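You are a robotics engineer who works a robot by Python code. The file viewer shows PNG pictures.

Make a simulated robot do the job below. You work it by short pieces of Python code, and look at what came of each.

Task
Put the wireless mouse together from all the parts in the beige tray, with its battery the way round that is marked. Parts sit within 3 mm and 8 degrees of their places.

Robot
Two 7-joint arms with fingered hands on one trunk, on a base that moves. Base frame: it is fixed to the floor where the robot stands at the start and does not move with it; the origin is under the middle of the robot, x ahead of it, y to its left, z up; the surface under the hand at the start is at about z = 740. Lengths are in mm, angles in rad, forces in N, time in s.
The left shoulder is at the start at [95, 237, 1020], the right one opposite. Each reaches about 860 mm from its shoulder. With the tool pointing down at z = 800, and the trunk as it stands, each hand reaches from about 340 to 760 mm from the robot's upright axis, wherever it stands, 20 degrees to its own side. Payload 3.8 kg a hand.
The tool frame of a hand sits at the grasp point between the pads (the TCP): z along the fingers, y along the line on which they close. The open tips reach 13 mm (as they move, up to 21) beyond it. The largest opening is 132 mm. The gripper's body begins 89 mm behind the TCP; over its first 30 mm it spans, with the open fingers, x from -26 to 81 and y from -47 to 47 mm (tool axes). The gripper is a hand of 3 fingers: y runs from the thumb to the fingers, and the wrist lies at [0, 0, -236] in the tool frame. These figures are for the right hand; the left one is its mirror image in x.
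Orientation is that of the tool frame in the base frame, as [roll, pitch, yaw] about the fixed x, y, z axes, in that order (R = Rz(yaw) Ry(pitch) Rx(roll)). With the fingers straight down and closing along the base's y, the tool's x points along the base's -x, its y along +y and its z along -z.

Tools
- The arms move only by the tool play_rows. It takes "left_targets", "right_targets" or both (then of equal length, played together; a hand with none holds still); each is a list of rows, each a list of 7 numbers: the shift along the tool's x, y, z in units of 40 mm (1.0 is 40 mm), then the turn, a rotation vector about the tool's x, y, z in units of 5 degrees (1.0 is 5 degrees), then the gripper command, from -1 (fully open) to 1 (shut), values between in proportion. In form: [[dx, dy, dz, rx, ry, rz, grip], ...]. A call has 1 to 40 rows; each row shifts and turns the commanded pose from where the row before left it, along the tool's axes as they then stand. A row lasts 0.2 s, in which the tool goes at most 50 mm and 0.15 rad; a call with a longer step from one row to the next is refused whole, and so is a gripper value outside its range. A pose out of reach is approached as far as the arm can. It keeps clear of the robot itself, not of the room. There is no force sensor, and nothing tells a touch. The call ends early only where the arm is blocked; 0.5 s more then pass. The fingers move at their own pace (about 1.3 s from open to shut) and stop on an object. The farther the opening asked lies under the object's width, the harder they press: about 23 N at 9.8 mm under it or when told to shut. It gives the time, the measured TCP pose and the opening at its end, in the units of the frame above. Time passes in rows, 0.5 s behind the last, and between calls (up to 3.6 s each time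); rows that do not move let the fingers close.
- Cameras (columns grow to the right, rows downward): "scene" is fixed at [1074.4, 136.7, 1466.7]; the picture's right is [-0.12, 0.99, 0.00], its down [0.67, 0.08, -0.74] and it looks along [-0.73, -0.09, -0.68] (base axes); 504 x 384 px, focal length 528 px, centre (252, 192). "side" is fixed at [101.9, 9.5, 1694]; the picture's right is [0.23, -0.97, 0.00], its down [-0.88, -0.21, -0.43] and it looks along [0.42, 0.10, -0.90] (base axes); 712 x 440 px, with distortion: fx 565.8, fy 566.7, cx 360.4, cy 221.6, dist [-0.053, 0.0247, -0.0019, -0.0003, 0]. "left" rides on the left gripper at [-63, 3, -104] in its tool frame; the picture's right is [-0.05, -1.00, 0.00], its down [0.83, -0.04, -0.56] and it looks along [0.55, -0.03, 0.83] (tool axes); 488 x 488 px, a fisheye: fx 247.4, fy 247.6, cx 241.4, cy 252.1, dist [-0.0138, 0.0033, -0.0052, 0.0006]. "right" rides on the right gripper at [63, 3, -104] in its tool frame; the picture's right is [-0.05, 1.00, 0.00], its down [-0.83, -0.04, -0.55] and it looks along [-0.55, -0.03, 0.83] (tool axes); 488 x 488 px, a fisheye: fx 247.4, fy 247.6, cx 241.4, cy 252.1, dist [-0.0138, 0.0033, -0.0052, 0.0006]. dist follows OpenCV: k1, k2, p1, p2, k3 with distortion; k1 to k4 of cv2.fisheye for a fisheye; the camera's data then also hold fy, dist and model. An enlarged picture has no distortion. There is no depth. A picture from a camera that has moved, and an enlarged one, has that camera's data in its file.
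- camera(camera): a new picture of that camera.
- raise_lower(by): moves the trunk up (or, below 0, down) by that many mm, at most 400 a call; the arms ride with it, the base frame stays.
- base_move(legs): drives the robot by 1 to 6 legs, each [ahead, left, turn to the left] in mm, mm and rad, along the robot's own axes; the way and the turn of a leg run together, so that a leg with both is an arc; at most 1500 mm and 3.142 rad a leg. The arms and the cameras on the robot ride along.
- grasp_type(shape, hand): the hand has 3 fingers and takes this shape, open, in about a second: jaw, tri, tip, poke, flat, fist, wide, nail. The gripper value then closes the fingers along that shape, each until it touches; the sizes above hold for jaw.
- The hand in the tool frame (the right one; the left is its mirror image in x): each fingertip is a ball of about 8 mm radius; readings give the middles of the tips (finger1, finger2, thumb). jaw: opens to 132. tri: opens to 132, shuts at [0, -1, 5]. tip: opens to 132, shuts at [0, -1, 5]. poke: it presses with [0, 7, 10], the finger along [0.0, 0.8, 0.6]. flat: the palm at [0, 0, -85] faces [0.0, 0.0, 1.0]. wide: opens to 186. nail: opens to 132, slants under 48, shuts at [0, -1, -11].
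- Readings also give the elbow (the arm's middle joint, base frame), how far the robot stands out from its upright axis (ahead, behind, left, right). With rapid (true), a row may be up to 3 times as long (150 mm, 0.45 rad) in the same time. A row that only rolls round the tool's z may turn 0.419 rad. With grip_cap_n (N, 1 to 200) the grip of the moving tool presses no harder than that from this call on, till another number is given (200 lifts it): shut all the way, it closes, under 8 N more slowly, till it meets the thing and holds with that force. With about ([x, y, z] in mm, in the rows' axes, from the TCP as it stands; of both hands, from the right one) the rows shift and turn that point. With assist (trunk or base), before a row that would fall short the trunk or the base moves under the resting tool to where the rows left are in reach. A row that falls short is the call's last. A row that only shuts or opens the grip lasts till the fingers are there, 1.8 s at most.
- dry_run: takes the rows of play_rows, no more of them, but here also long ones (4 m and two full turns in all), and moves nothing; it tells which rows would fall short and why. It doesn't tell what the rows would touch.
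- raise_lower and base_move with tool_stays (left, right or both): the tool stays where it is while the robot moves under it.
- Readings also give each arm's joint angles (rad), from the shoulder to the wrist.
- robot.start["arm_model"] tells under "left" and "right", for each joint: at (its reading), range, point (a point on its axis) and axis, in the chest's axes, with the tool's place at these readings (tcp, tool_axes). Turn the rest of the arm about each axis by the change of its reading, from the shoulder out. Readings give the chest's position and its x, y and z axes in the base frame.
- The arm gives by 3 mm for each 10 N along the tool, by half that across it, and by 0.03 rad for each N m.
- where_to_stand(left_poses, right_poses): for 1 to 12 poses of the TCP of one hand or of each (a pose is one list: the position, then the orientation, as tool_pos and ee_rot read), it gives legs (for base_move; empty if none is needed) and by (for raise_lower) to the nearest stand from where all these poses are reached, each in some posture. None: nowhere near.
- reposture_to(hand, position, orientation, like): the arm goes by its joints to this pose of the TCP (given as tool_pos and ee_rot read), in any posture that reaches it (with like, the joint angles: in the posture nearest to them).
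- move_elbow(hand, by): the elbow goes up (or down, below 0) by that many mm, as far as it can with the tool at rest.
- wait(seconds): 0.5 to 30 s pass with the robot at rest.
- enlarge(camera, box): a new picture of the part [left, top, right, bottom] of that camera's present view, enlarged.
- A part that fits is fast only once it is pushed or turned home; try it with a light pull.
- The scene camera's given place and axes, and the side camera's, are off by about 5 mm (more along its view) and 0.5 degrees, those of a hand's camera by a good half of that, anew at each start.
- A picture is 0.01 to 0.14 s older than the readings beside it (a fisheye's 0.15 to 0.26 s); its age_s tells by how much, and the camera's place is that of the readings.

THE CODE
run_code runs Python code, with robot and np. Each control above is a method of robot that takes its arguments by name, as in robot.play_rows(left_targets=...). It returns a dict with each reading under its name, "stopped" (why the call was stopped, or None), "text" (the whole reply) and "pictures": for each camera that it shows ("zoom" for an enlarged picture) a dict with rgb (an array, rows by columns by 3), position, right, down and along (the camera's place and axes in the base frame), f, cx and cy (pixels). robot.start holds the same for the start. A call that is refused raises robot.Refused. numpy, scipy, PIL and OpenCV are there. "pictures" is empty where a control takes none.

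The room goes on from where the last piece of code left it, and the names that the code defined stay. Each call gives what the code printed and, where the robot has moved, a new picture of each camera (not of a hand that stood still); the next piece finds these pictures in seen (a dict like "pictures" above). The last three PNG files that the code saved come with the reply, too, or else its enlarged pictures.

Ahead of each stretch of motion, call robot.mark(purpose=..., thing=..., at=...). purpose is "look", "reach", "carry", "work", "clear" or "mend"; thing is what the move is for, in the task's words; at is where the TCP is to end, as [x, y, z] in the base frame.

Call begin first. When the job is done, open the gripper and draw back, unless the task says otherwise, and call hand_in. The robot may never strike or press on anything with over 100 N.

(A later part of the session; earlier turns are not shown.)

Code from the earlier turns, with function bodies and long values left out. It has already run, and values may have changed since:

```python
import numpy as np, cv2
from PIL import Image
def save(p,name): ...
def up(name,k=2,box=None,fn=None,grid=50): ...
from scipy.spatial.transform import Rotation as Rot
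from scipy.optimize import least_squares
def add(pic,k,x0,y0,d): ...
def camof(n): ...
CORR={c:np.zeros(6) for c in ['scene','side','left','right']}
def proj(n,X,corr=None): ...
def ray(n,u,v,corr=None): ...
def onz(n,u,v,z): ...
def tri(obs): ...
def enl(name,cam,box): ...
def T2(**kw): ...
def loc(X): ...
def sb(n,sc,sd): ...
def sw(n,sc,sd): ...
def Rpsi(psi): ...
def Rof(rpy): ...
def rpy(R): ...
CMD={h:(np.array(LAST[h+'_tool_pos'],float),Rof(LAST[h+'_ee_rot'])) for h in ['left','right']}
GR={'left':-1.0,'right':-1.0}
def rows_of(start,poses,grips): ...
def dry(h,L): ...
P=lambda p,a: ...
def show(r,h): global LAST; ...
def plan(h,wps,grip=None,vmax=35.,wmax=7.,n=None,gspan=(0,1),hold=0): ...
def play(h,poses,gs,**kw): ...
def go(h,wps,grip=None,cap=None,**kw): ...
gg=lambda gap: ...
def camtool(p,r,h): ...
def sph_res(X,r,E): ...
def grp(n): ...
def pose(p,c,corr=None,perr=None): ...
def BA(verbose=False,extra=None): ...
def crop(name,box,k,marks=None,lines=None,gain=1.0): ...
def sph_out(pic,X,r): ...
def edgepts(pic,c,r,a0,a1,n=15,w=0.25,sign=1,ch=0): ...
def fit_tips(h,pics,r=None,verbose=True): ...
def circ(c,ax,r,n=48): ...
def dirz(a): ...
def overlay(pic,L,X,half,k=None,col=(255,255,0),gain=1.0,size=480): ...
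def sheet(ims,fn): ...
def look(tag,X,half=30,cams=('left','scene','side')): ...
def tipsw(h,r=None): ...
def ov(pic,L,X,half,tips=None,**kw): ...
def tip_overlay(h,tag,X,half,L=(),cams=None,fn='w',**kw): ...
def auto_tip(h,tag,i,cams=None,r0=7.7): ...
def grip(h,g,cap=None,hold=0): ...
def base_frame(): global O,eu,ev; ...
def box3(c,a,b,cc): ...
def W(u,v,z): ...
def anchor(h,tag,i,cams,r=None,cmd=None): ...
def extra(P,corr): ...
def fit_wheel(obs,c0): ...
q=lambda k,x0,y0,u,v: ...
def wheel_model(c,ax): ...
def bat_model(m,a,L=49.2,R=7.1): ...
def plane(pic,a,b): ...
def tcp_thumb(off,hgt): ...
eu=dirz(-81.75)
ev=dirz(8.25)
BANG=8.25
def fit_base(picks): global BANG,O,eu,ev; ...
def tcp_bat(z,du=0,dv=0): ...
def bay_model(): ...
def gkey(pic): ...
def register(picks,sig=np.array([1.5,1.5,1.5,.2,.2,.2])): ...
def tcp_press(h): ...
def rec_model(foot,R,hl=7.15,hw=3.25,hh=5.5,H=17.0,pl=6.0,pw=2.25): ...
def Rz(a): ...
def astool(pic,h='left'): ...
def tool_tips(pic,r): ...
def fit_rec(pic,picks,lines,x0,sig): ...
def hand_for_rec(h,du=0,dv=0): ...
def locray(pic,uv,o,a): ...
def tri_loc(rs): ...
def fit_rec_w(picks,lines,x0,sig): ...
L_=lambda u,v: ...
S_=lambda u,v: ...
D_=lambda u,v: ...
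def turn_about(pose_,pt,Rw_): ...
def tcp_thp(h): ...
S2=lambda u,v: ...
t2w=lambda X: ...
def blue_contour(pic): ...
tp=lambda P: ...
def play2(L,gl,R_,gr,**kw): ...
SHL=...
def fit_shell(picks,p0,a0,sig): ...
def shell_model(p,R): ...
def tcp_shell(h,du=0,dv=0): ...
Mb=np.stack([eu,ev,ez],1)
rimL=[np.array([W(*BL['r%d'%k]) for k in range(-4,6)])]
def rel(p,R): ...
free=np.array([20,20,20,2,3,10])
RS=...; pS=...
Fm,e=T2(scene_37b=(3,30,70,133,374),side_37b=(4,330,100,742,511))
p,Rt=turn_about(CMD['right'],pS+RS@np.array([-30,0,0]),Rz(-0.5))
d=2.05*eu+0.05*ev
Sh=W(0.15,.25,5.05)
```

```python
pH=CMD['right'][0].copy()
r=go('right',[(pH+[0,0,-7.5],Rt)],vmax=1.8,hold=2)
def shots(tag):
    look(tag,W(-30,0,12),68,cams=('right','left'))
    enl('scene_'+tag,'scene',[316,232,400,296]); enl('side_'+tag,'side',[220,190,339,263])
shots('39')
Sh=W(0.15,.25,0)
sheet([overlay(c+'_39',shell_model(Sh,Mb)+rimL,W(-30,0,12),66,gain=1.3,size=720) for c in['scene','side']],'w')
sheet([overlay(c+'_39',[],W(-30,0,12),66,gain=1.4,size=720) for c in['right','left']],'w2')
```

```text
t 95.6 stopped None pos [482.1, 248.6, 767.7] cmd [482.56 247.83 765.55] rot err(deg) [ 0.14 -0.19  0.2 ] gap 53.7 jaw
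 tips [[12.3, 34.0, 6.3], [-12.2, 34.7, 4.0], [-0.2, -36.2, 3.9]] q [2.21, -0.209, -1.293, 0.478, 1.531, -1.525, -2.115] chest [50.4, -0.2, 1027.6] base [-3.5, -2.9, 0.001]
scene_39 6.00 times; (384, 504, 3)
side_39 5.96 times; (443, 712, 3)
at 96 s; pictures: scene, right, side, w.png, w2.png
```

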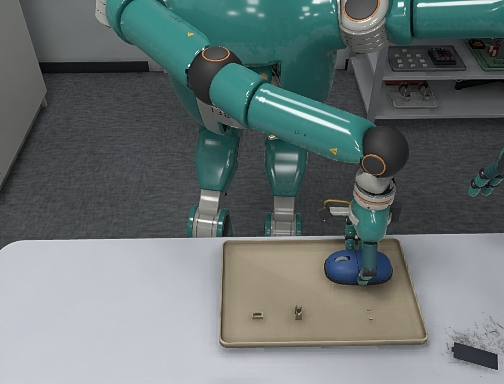

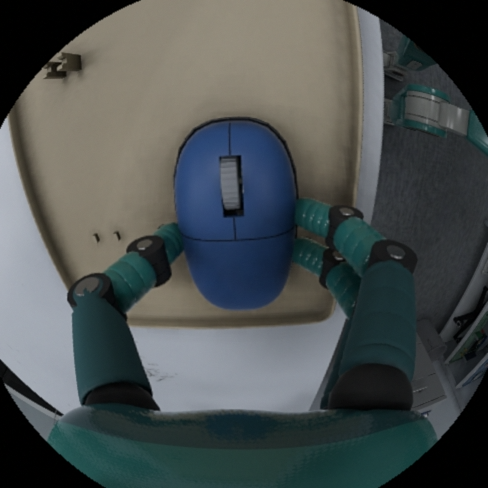

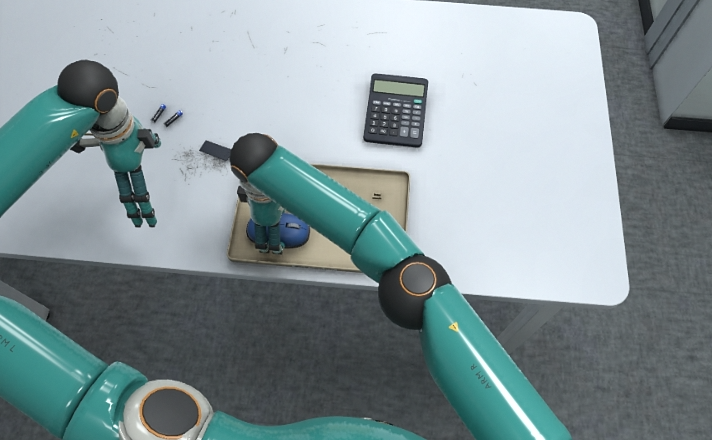

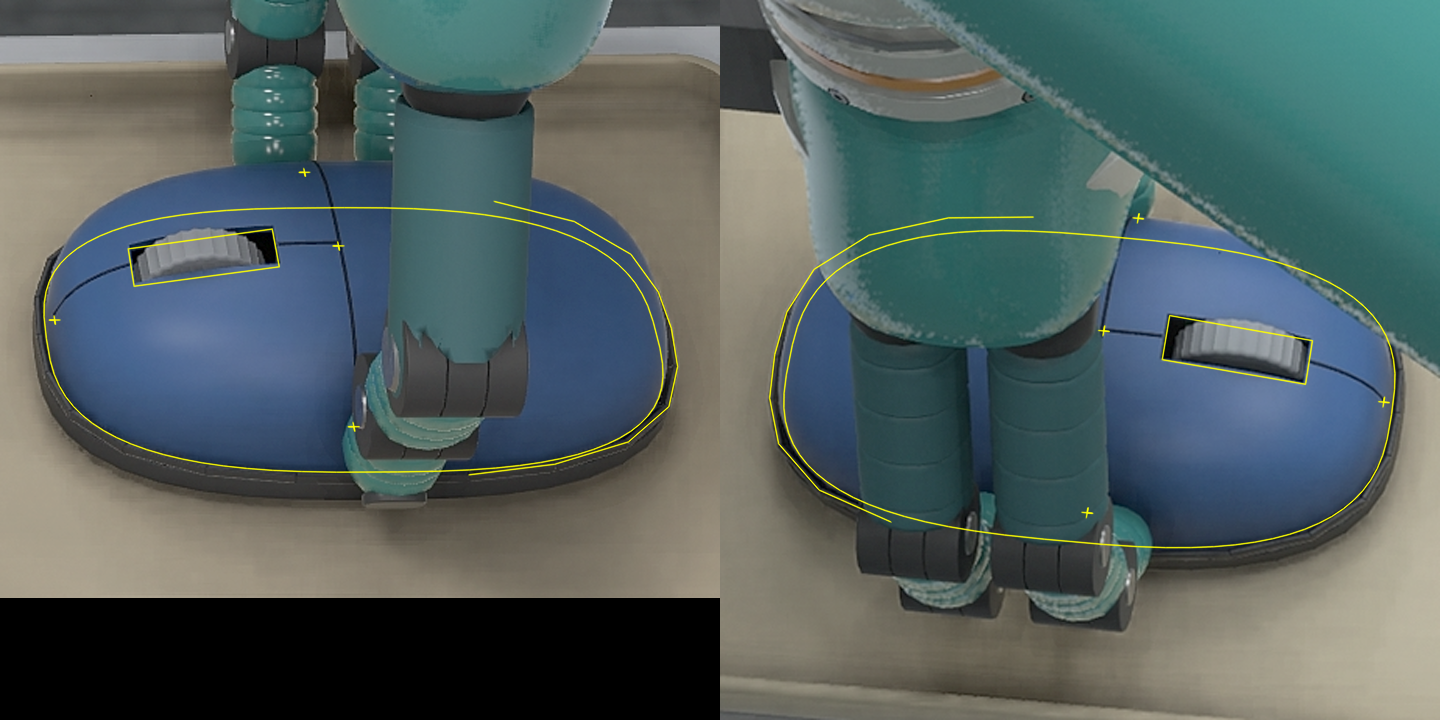

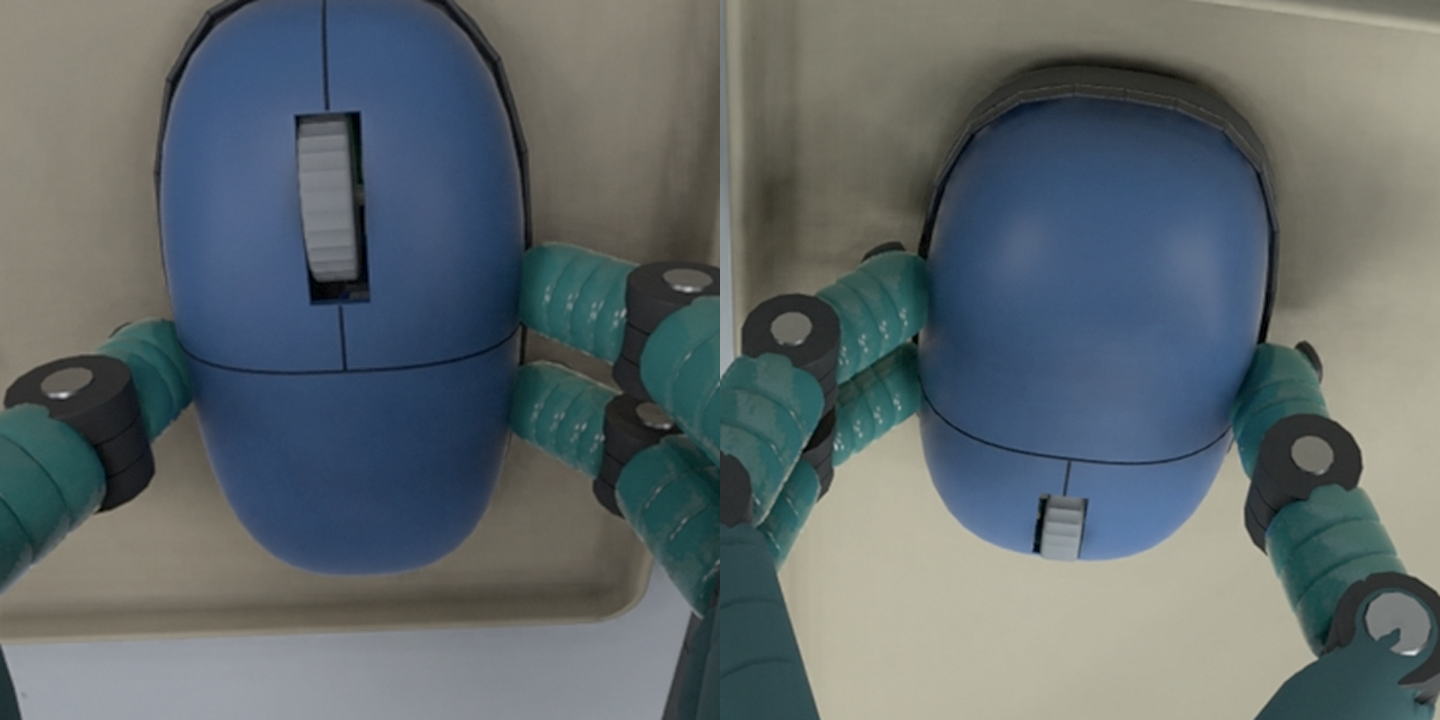

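```python
robot.mark(purpose='work',thing='top shell',at=(pH+[0,0,-13]).tolist())
r=go('right',[(pH+[0,0,-13],Rt)],vmax=1.6,hold=2,cap=18)
shots('40')
sheet([overlay(c+'_40',shell_model(Sh,Mb)+rimL,W(-30,0,12),66,gain=1.3,size=720) for c in['scene','side']],'w')
sheet([overlay(c+'_40',[],W(-30,0,12),66,gain=1.4,size=720) for c in['right','left']],'w2')
```

```text
t 97.3 stopped None pos [481.4, 248.9, 767.0] cmd [482.56 247.83 760.05] rot err(deg) [ 0.14 -0.19  0.08] gap 53.2 jaw
 tips [[12.3, 34.0, 6.3], [-12.2, 34.7, 4.0], [0.0, -34.7, 4.1]] q [2.208, -0.218, -1.292, 0.463, 1.527, -1.524, -2.124] chest [49.5, 0.9, 1027.7] base [-3.5, -2.9, 0.001]
scene_40 6.00 times; (384, 504, 3)
side_40 5.96 times; (443, 712, 3)
at 97 s; pictures: scene, side, w.png, w2.png
```

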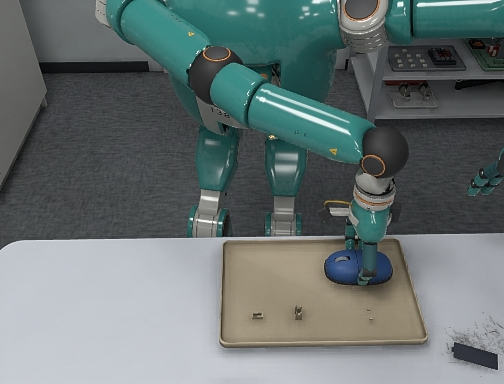

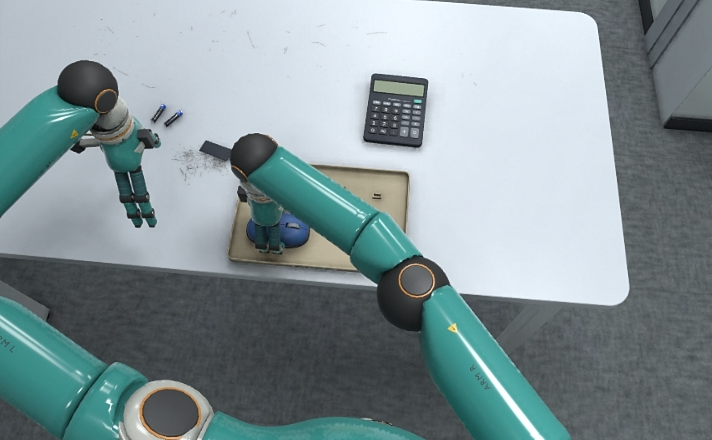

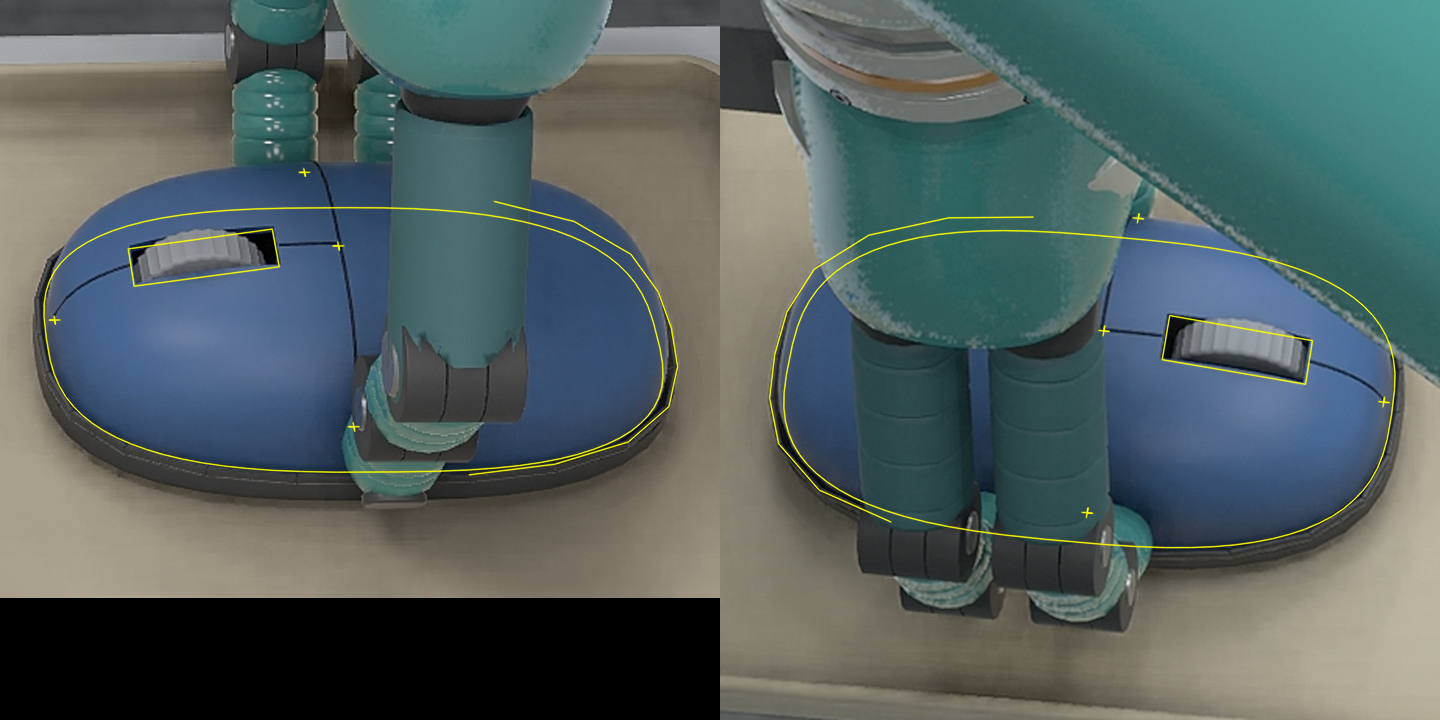

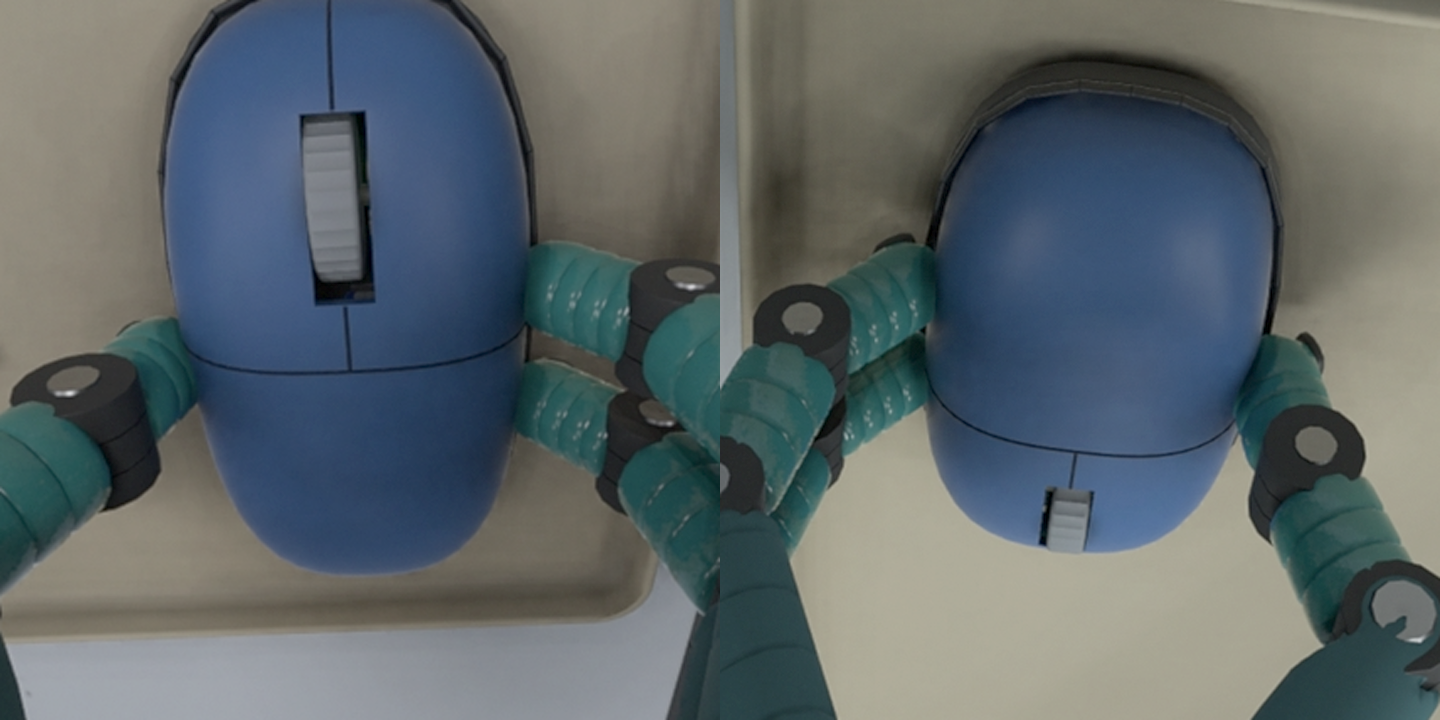

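```python
r=go('right',[(pH+[0,0,-1.0],Rt)],vmax=3,hold=2,cap=12)
shots('41')
Image.fromarray(np.concatenate([crop('scene_40',[20,60,490,320],2,gain=1.5),crop('scene_41',[20,60,490,320],2,gain=1.5)],0)).save('a.png')
sheet([overlay(c+'_41',[],W(-30,0,12),66,gain=1.4,size=720) for c in['right','left']],'w2')
```

```text
t 99.0 stopped None pos [481.3, 249.0, 772.0] cmd [482.56 247.83 772.05] rot err(deg) [ 0.01 -0.09  0.2 ] gap 53.1 jaw
 tips [[12.3, 34.0, 6.3], [-12.2, 34.7, 4.0], [-0.2, -36.1, 4.0]] q [2.213, -0.204, -1.283, 0.485, 1.527, -1.534, -2.114] chest [50.6, -1.0, 1027.7] base [-3.5, -2.9, 0.001]
scene_41 6.00 times; (384, 504, 3)
side_41 5.96 times; (443, 712, 3)
at 99 s; pictures: scene, right, side, a.png, w2.png
```

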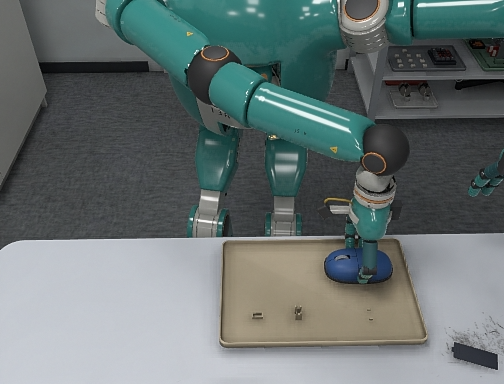

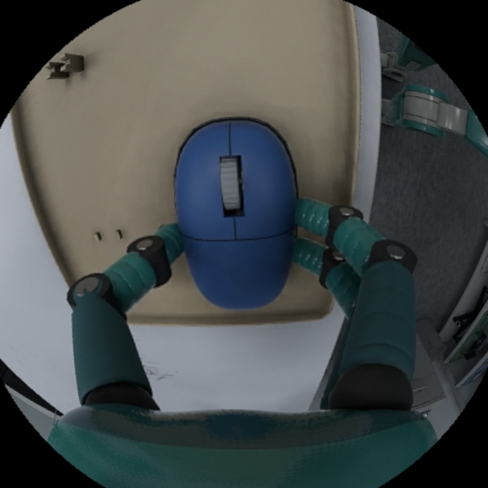

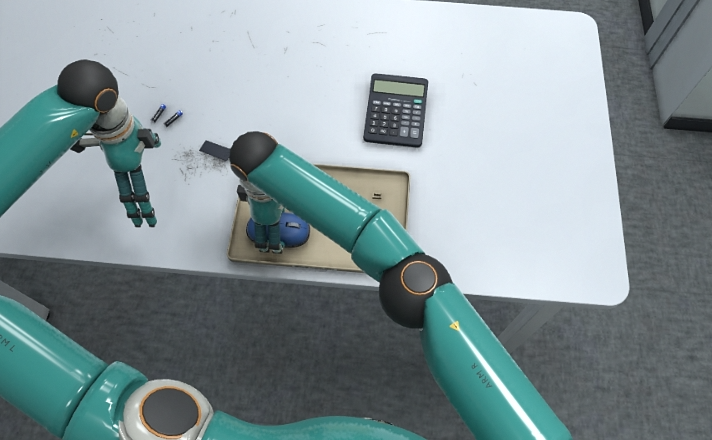

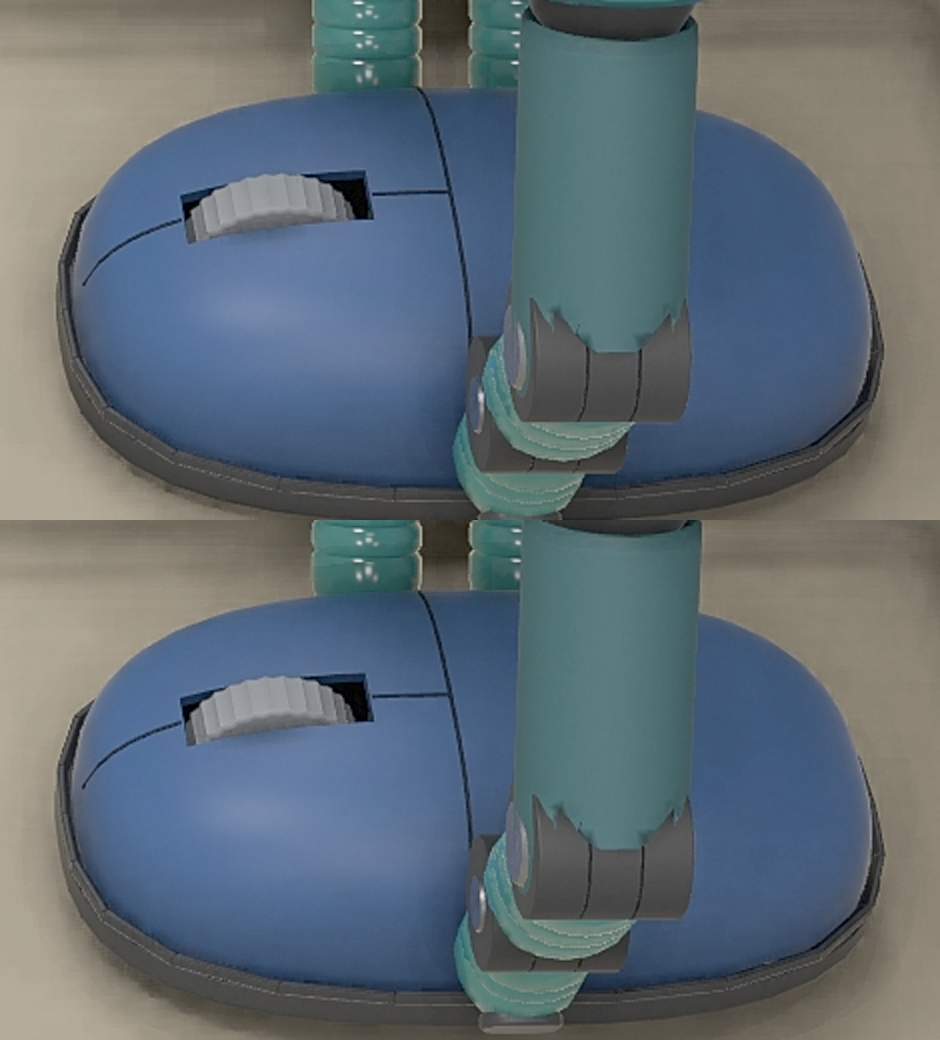

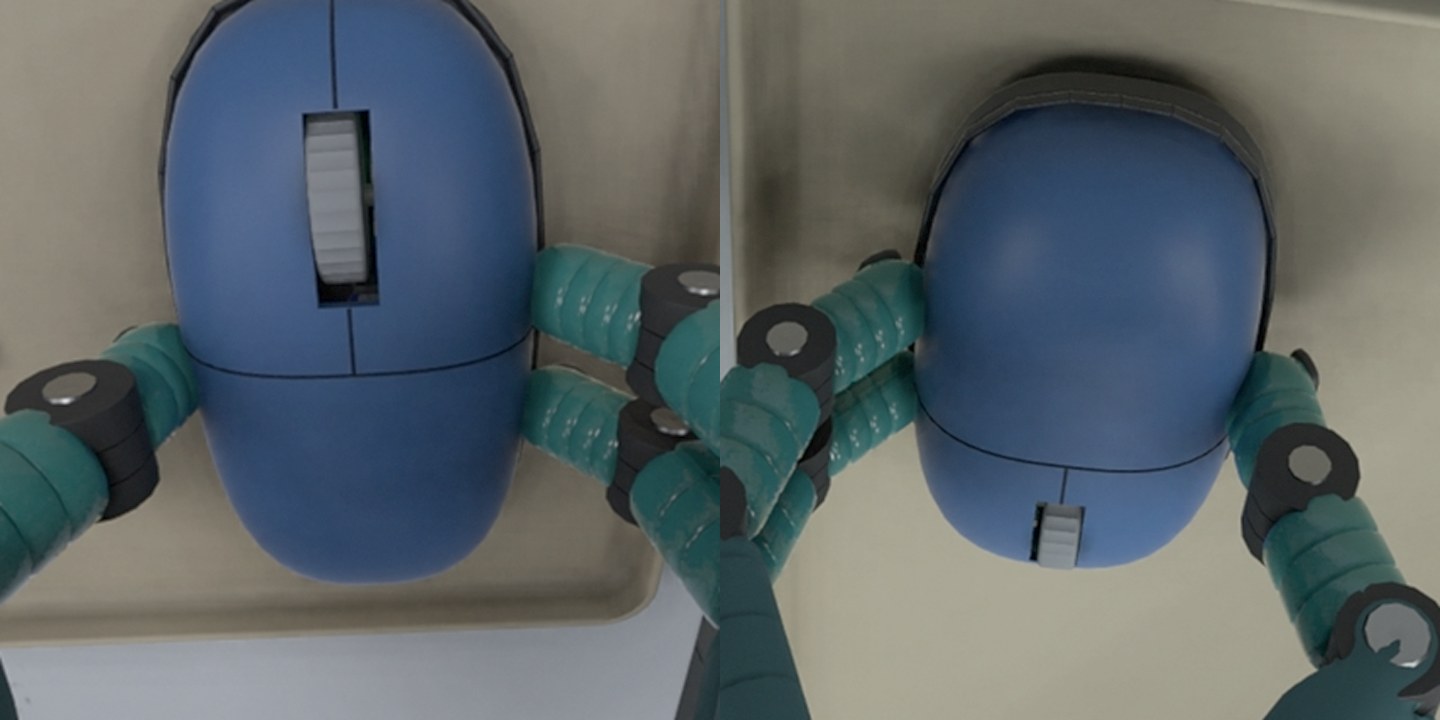

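```python
pD=pH+[0,0,-5.4]
robot.mark(purpose='carry',thing='wireless mouse',at=pD.tolist())
r=go('right',[(pD,Rt)],vmax=2.2)
end=np.array([520,40,880.])
robot.mark(purpose='clear',thing='wireless mouse',at=end.tolist())
poses=[(pD,Rt)]*4; gs=[gg(52),gg(60),gg(70),gg(78)]
GR['right']=gg(78)
a,ga=plan('right',[(pD+[0,0,26],Rt),(pD+[4,-26,58],Rpsi(183)),(end,Rpsi(150))],grip=-1,vmax=24,gspan=(.1,.7),hold=2)
poses+=a; gs+=ga
print(robot.dry_run(right_targets=rows_of(CMD['right'],poses,gs))['text'])
r=play('right',poses,gs,grip_cap_n=200)
enl('scene_42','scene',[316,232,400,296]); enl('side_42','side',[220,190,339,263]); look('42',W(-30,0,12),68,cams=('left',))
up('scene_42',2); up('side_42',2,[120,60,600,380]); up('left_42',2)
```

```text
t 100.1 stopped None pos [481.2, 248.4, 767.8] cmd [482.56 247.83 767.65] rot err(deg) [ 0.01 -0.09  0.2 ] gap 53.1 jaw
 tips [[12.3, 34.0, 6.3], [-12.2, 34.7, 4.0], [-0.2, -36.1, 4.0]] q [2.208, -0.211, -1.285, 0.476, 1.522, -1.529, -2.119] chest [50.4, -1.0, 1027.7] base [-3.5, -2.9, 0.001]
every row is in reach
right fingertips at the last pose, as now bent (base frame): [[484.0, 48.0, 875.0], [496.0, 68.0, 875.0], [551.0, 23.0, 876.0]]
t 105.3 stopped None pos [519.5, 40.7, 880.0] cmd [520.  40. 880.] rot err(deg) [0.16 0.28 0.42] gap 132.2 jaw
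 tips [[12.4, 73.9, 5.5], [-12.3, 73.5, 4.4], [-0.3, -74.4, 3.3]] q [2.19, 0.588, -1.25, 1.415, 1.691, -1.677, -1.306] chest [50.5, -1.0, 1027.7] base [-3.5, -2.9, 0.001]
scene_42 6.00 times; (384, 504, 3)
side_42 5.96 times; (443, 712, 3)
at 105 s; pictures: scene, right, side, scene_42_up.png, side_42_up.png, left_42_up.png
```

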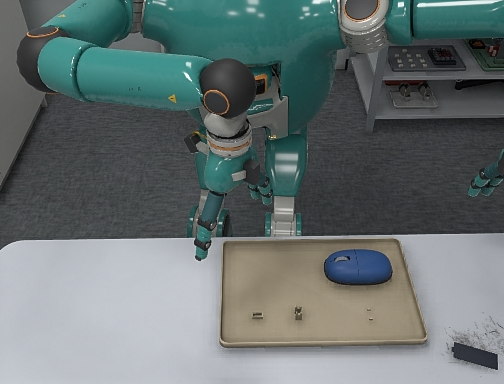

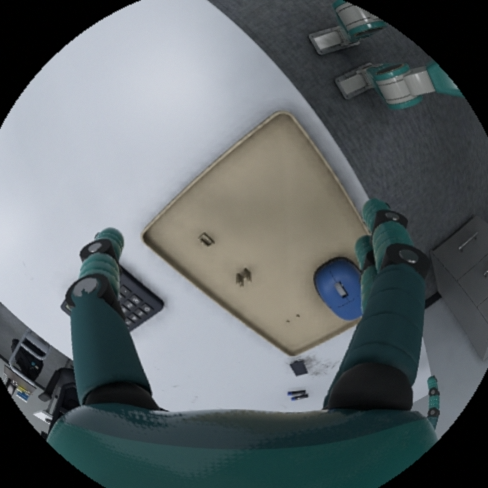

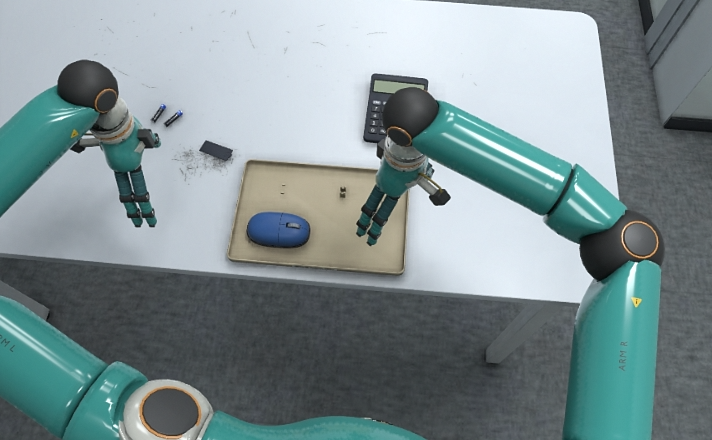

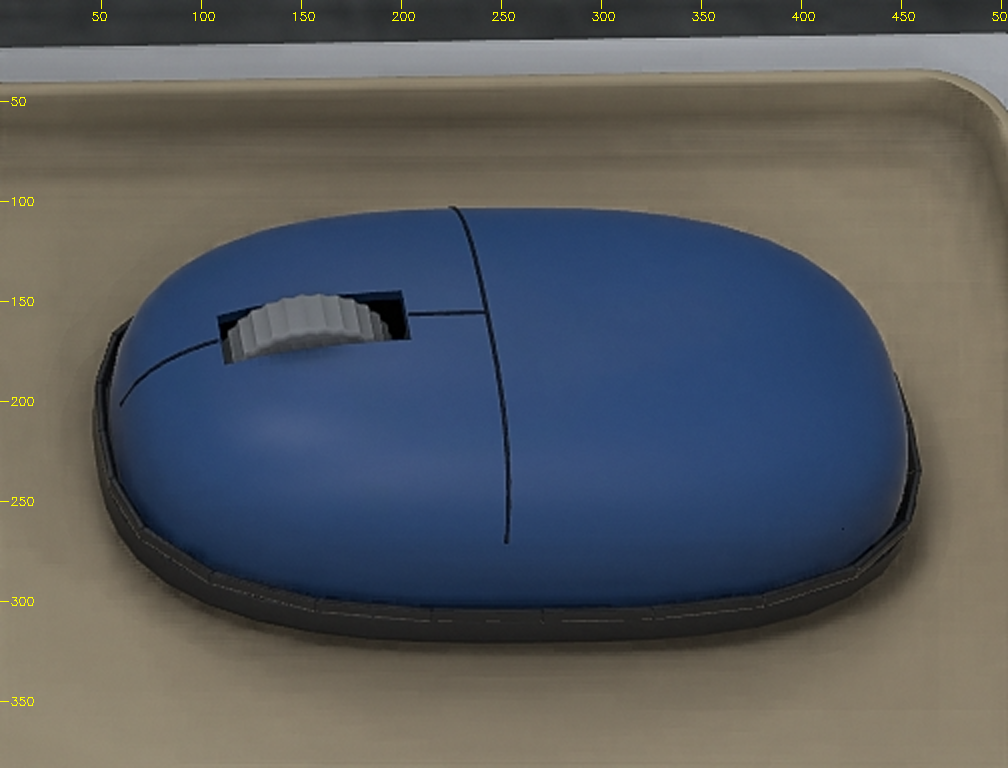

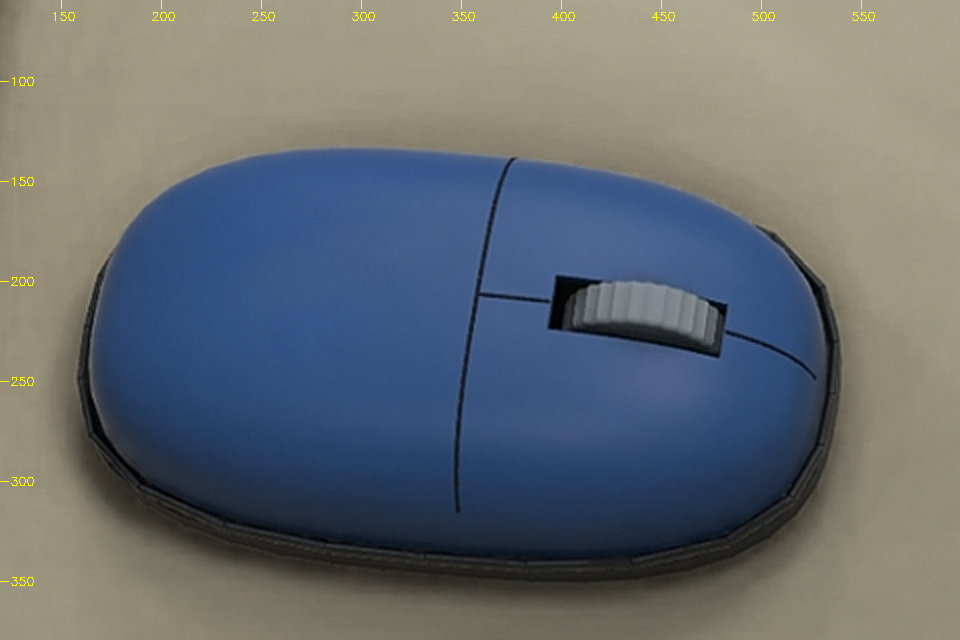

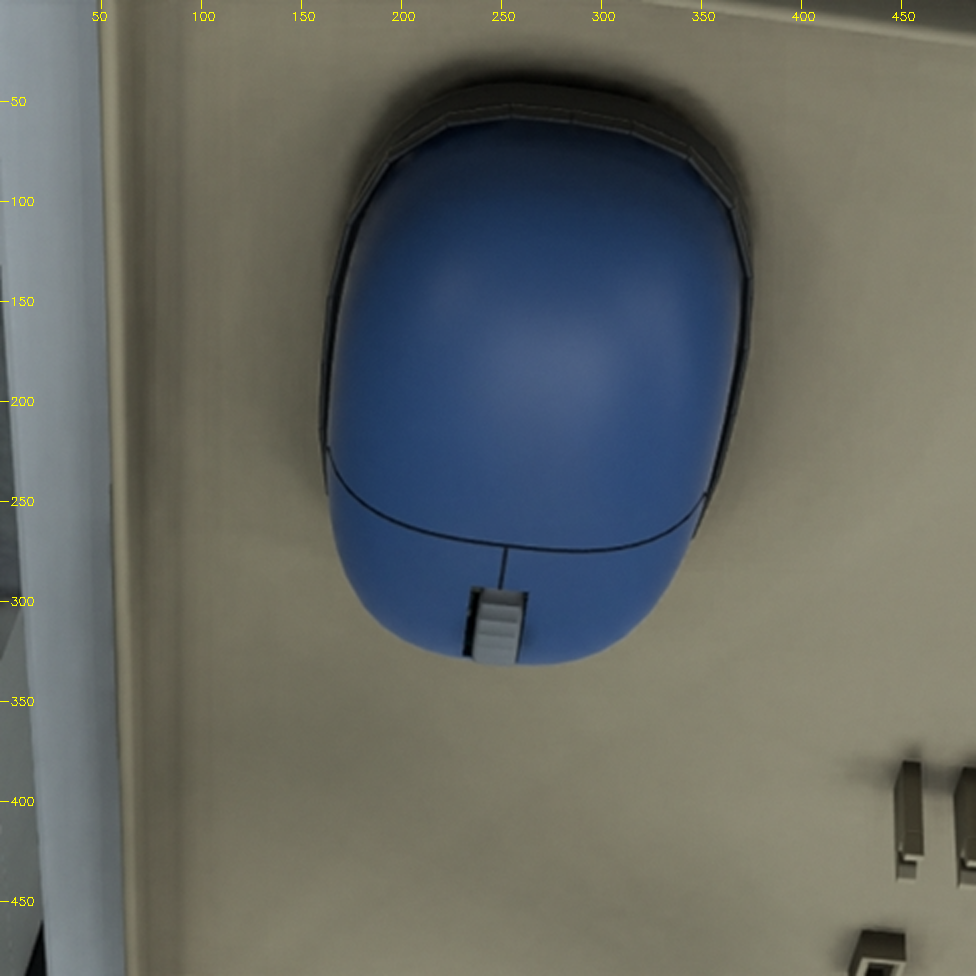

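Request:
hand_in()

```text
Handed in.
```

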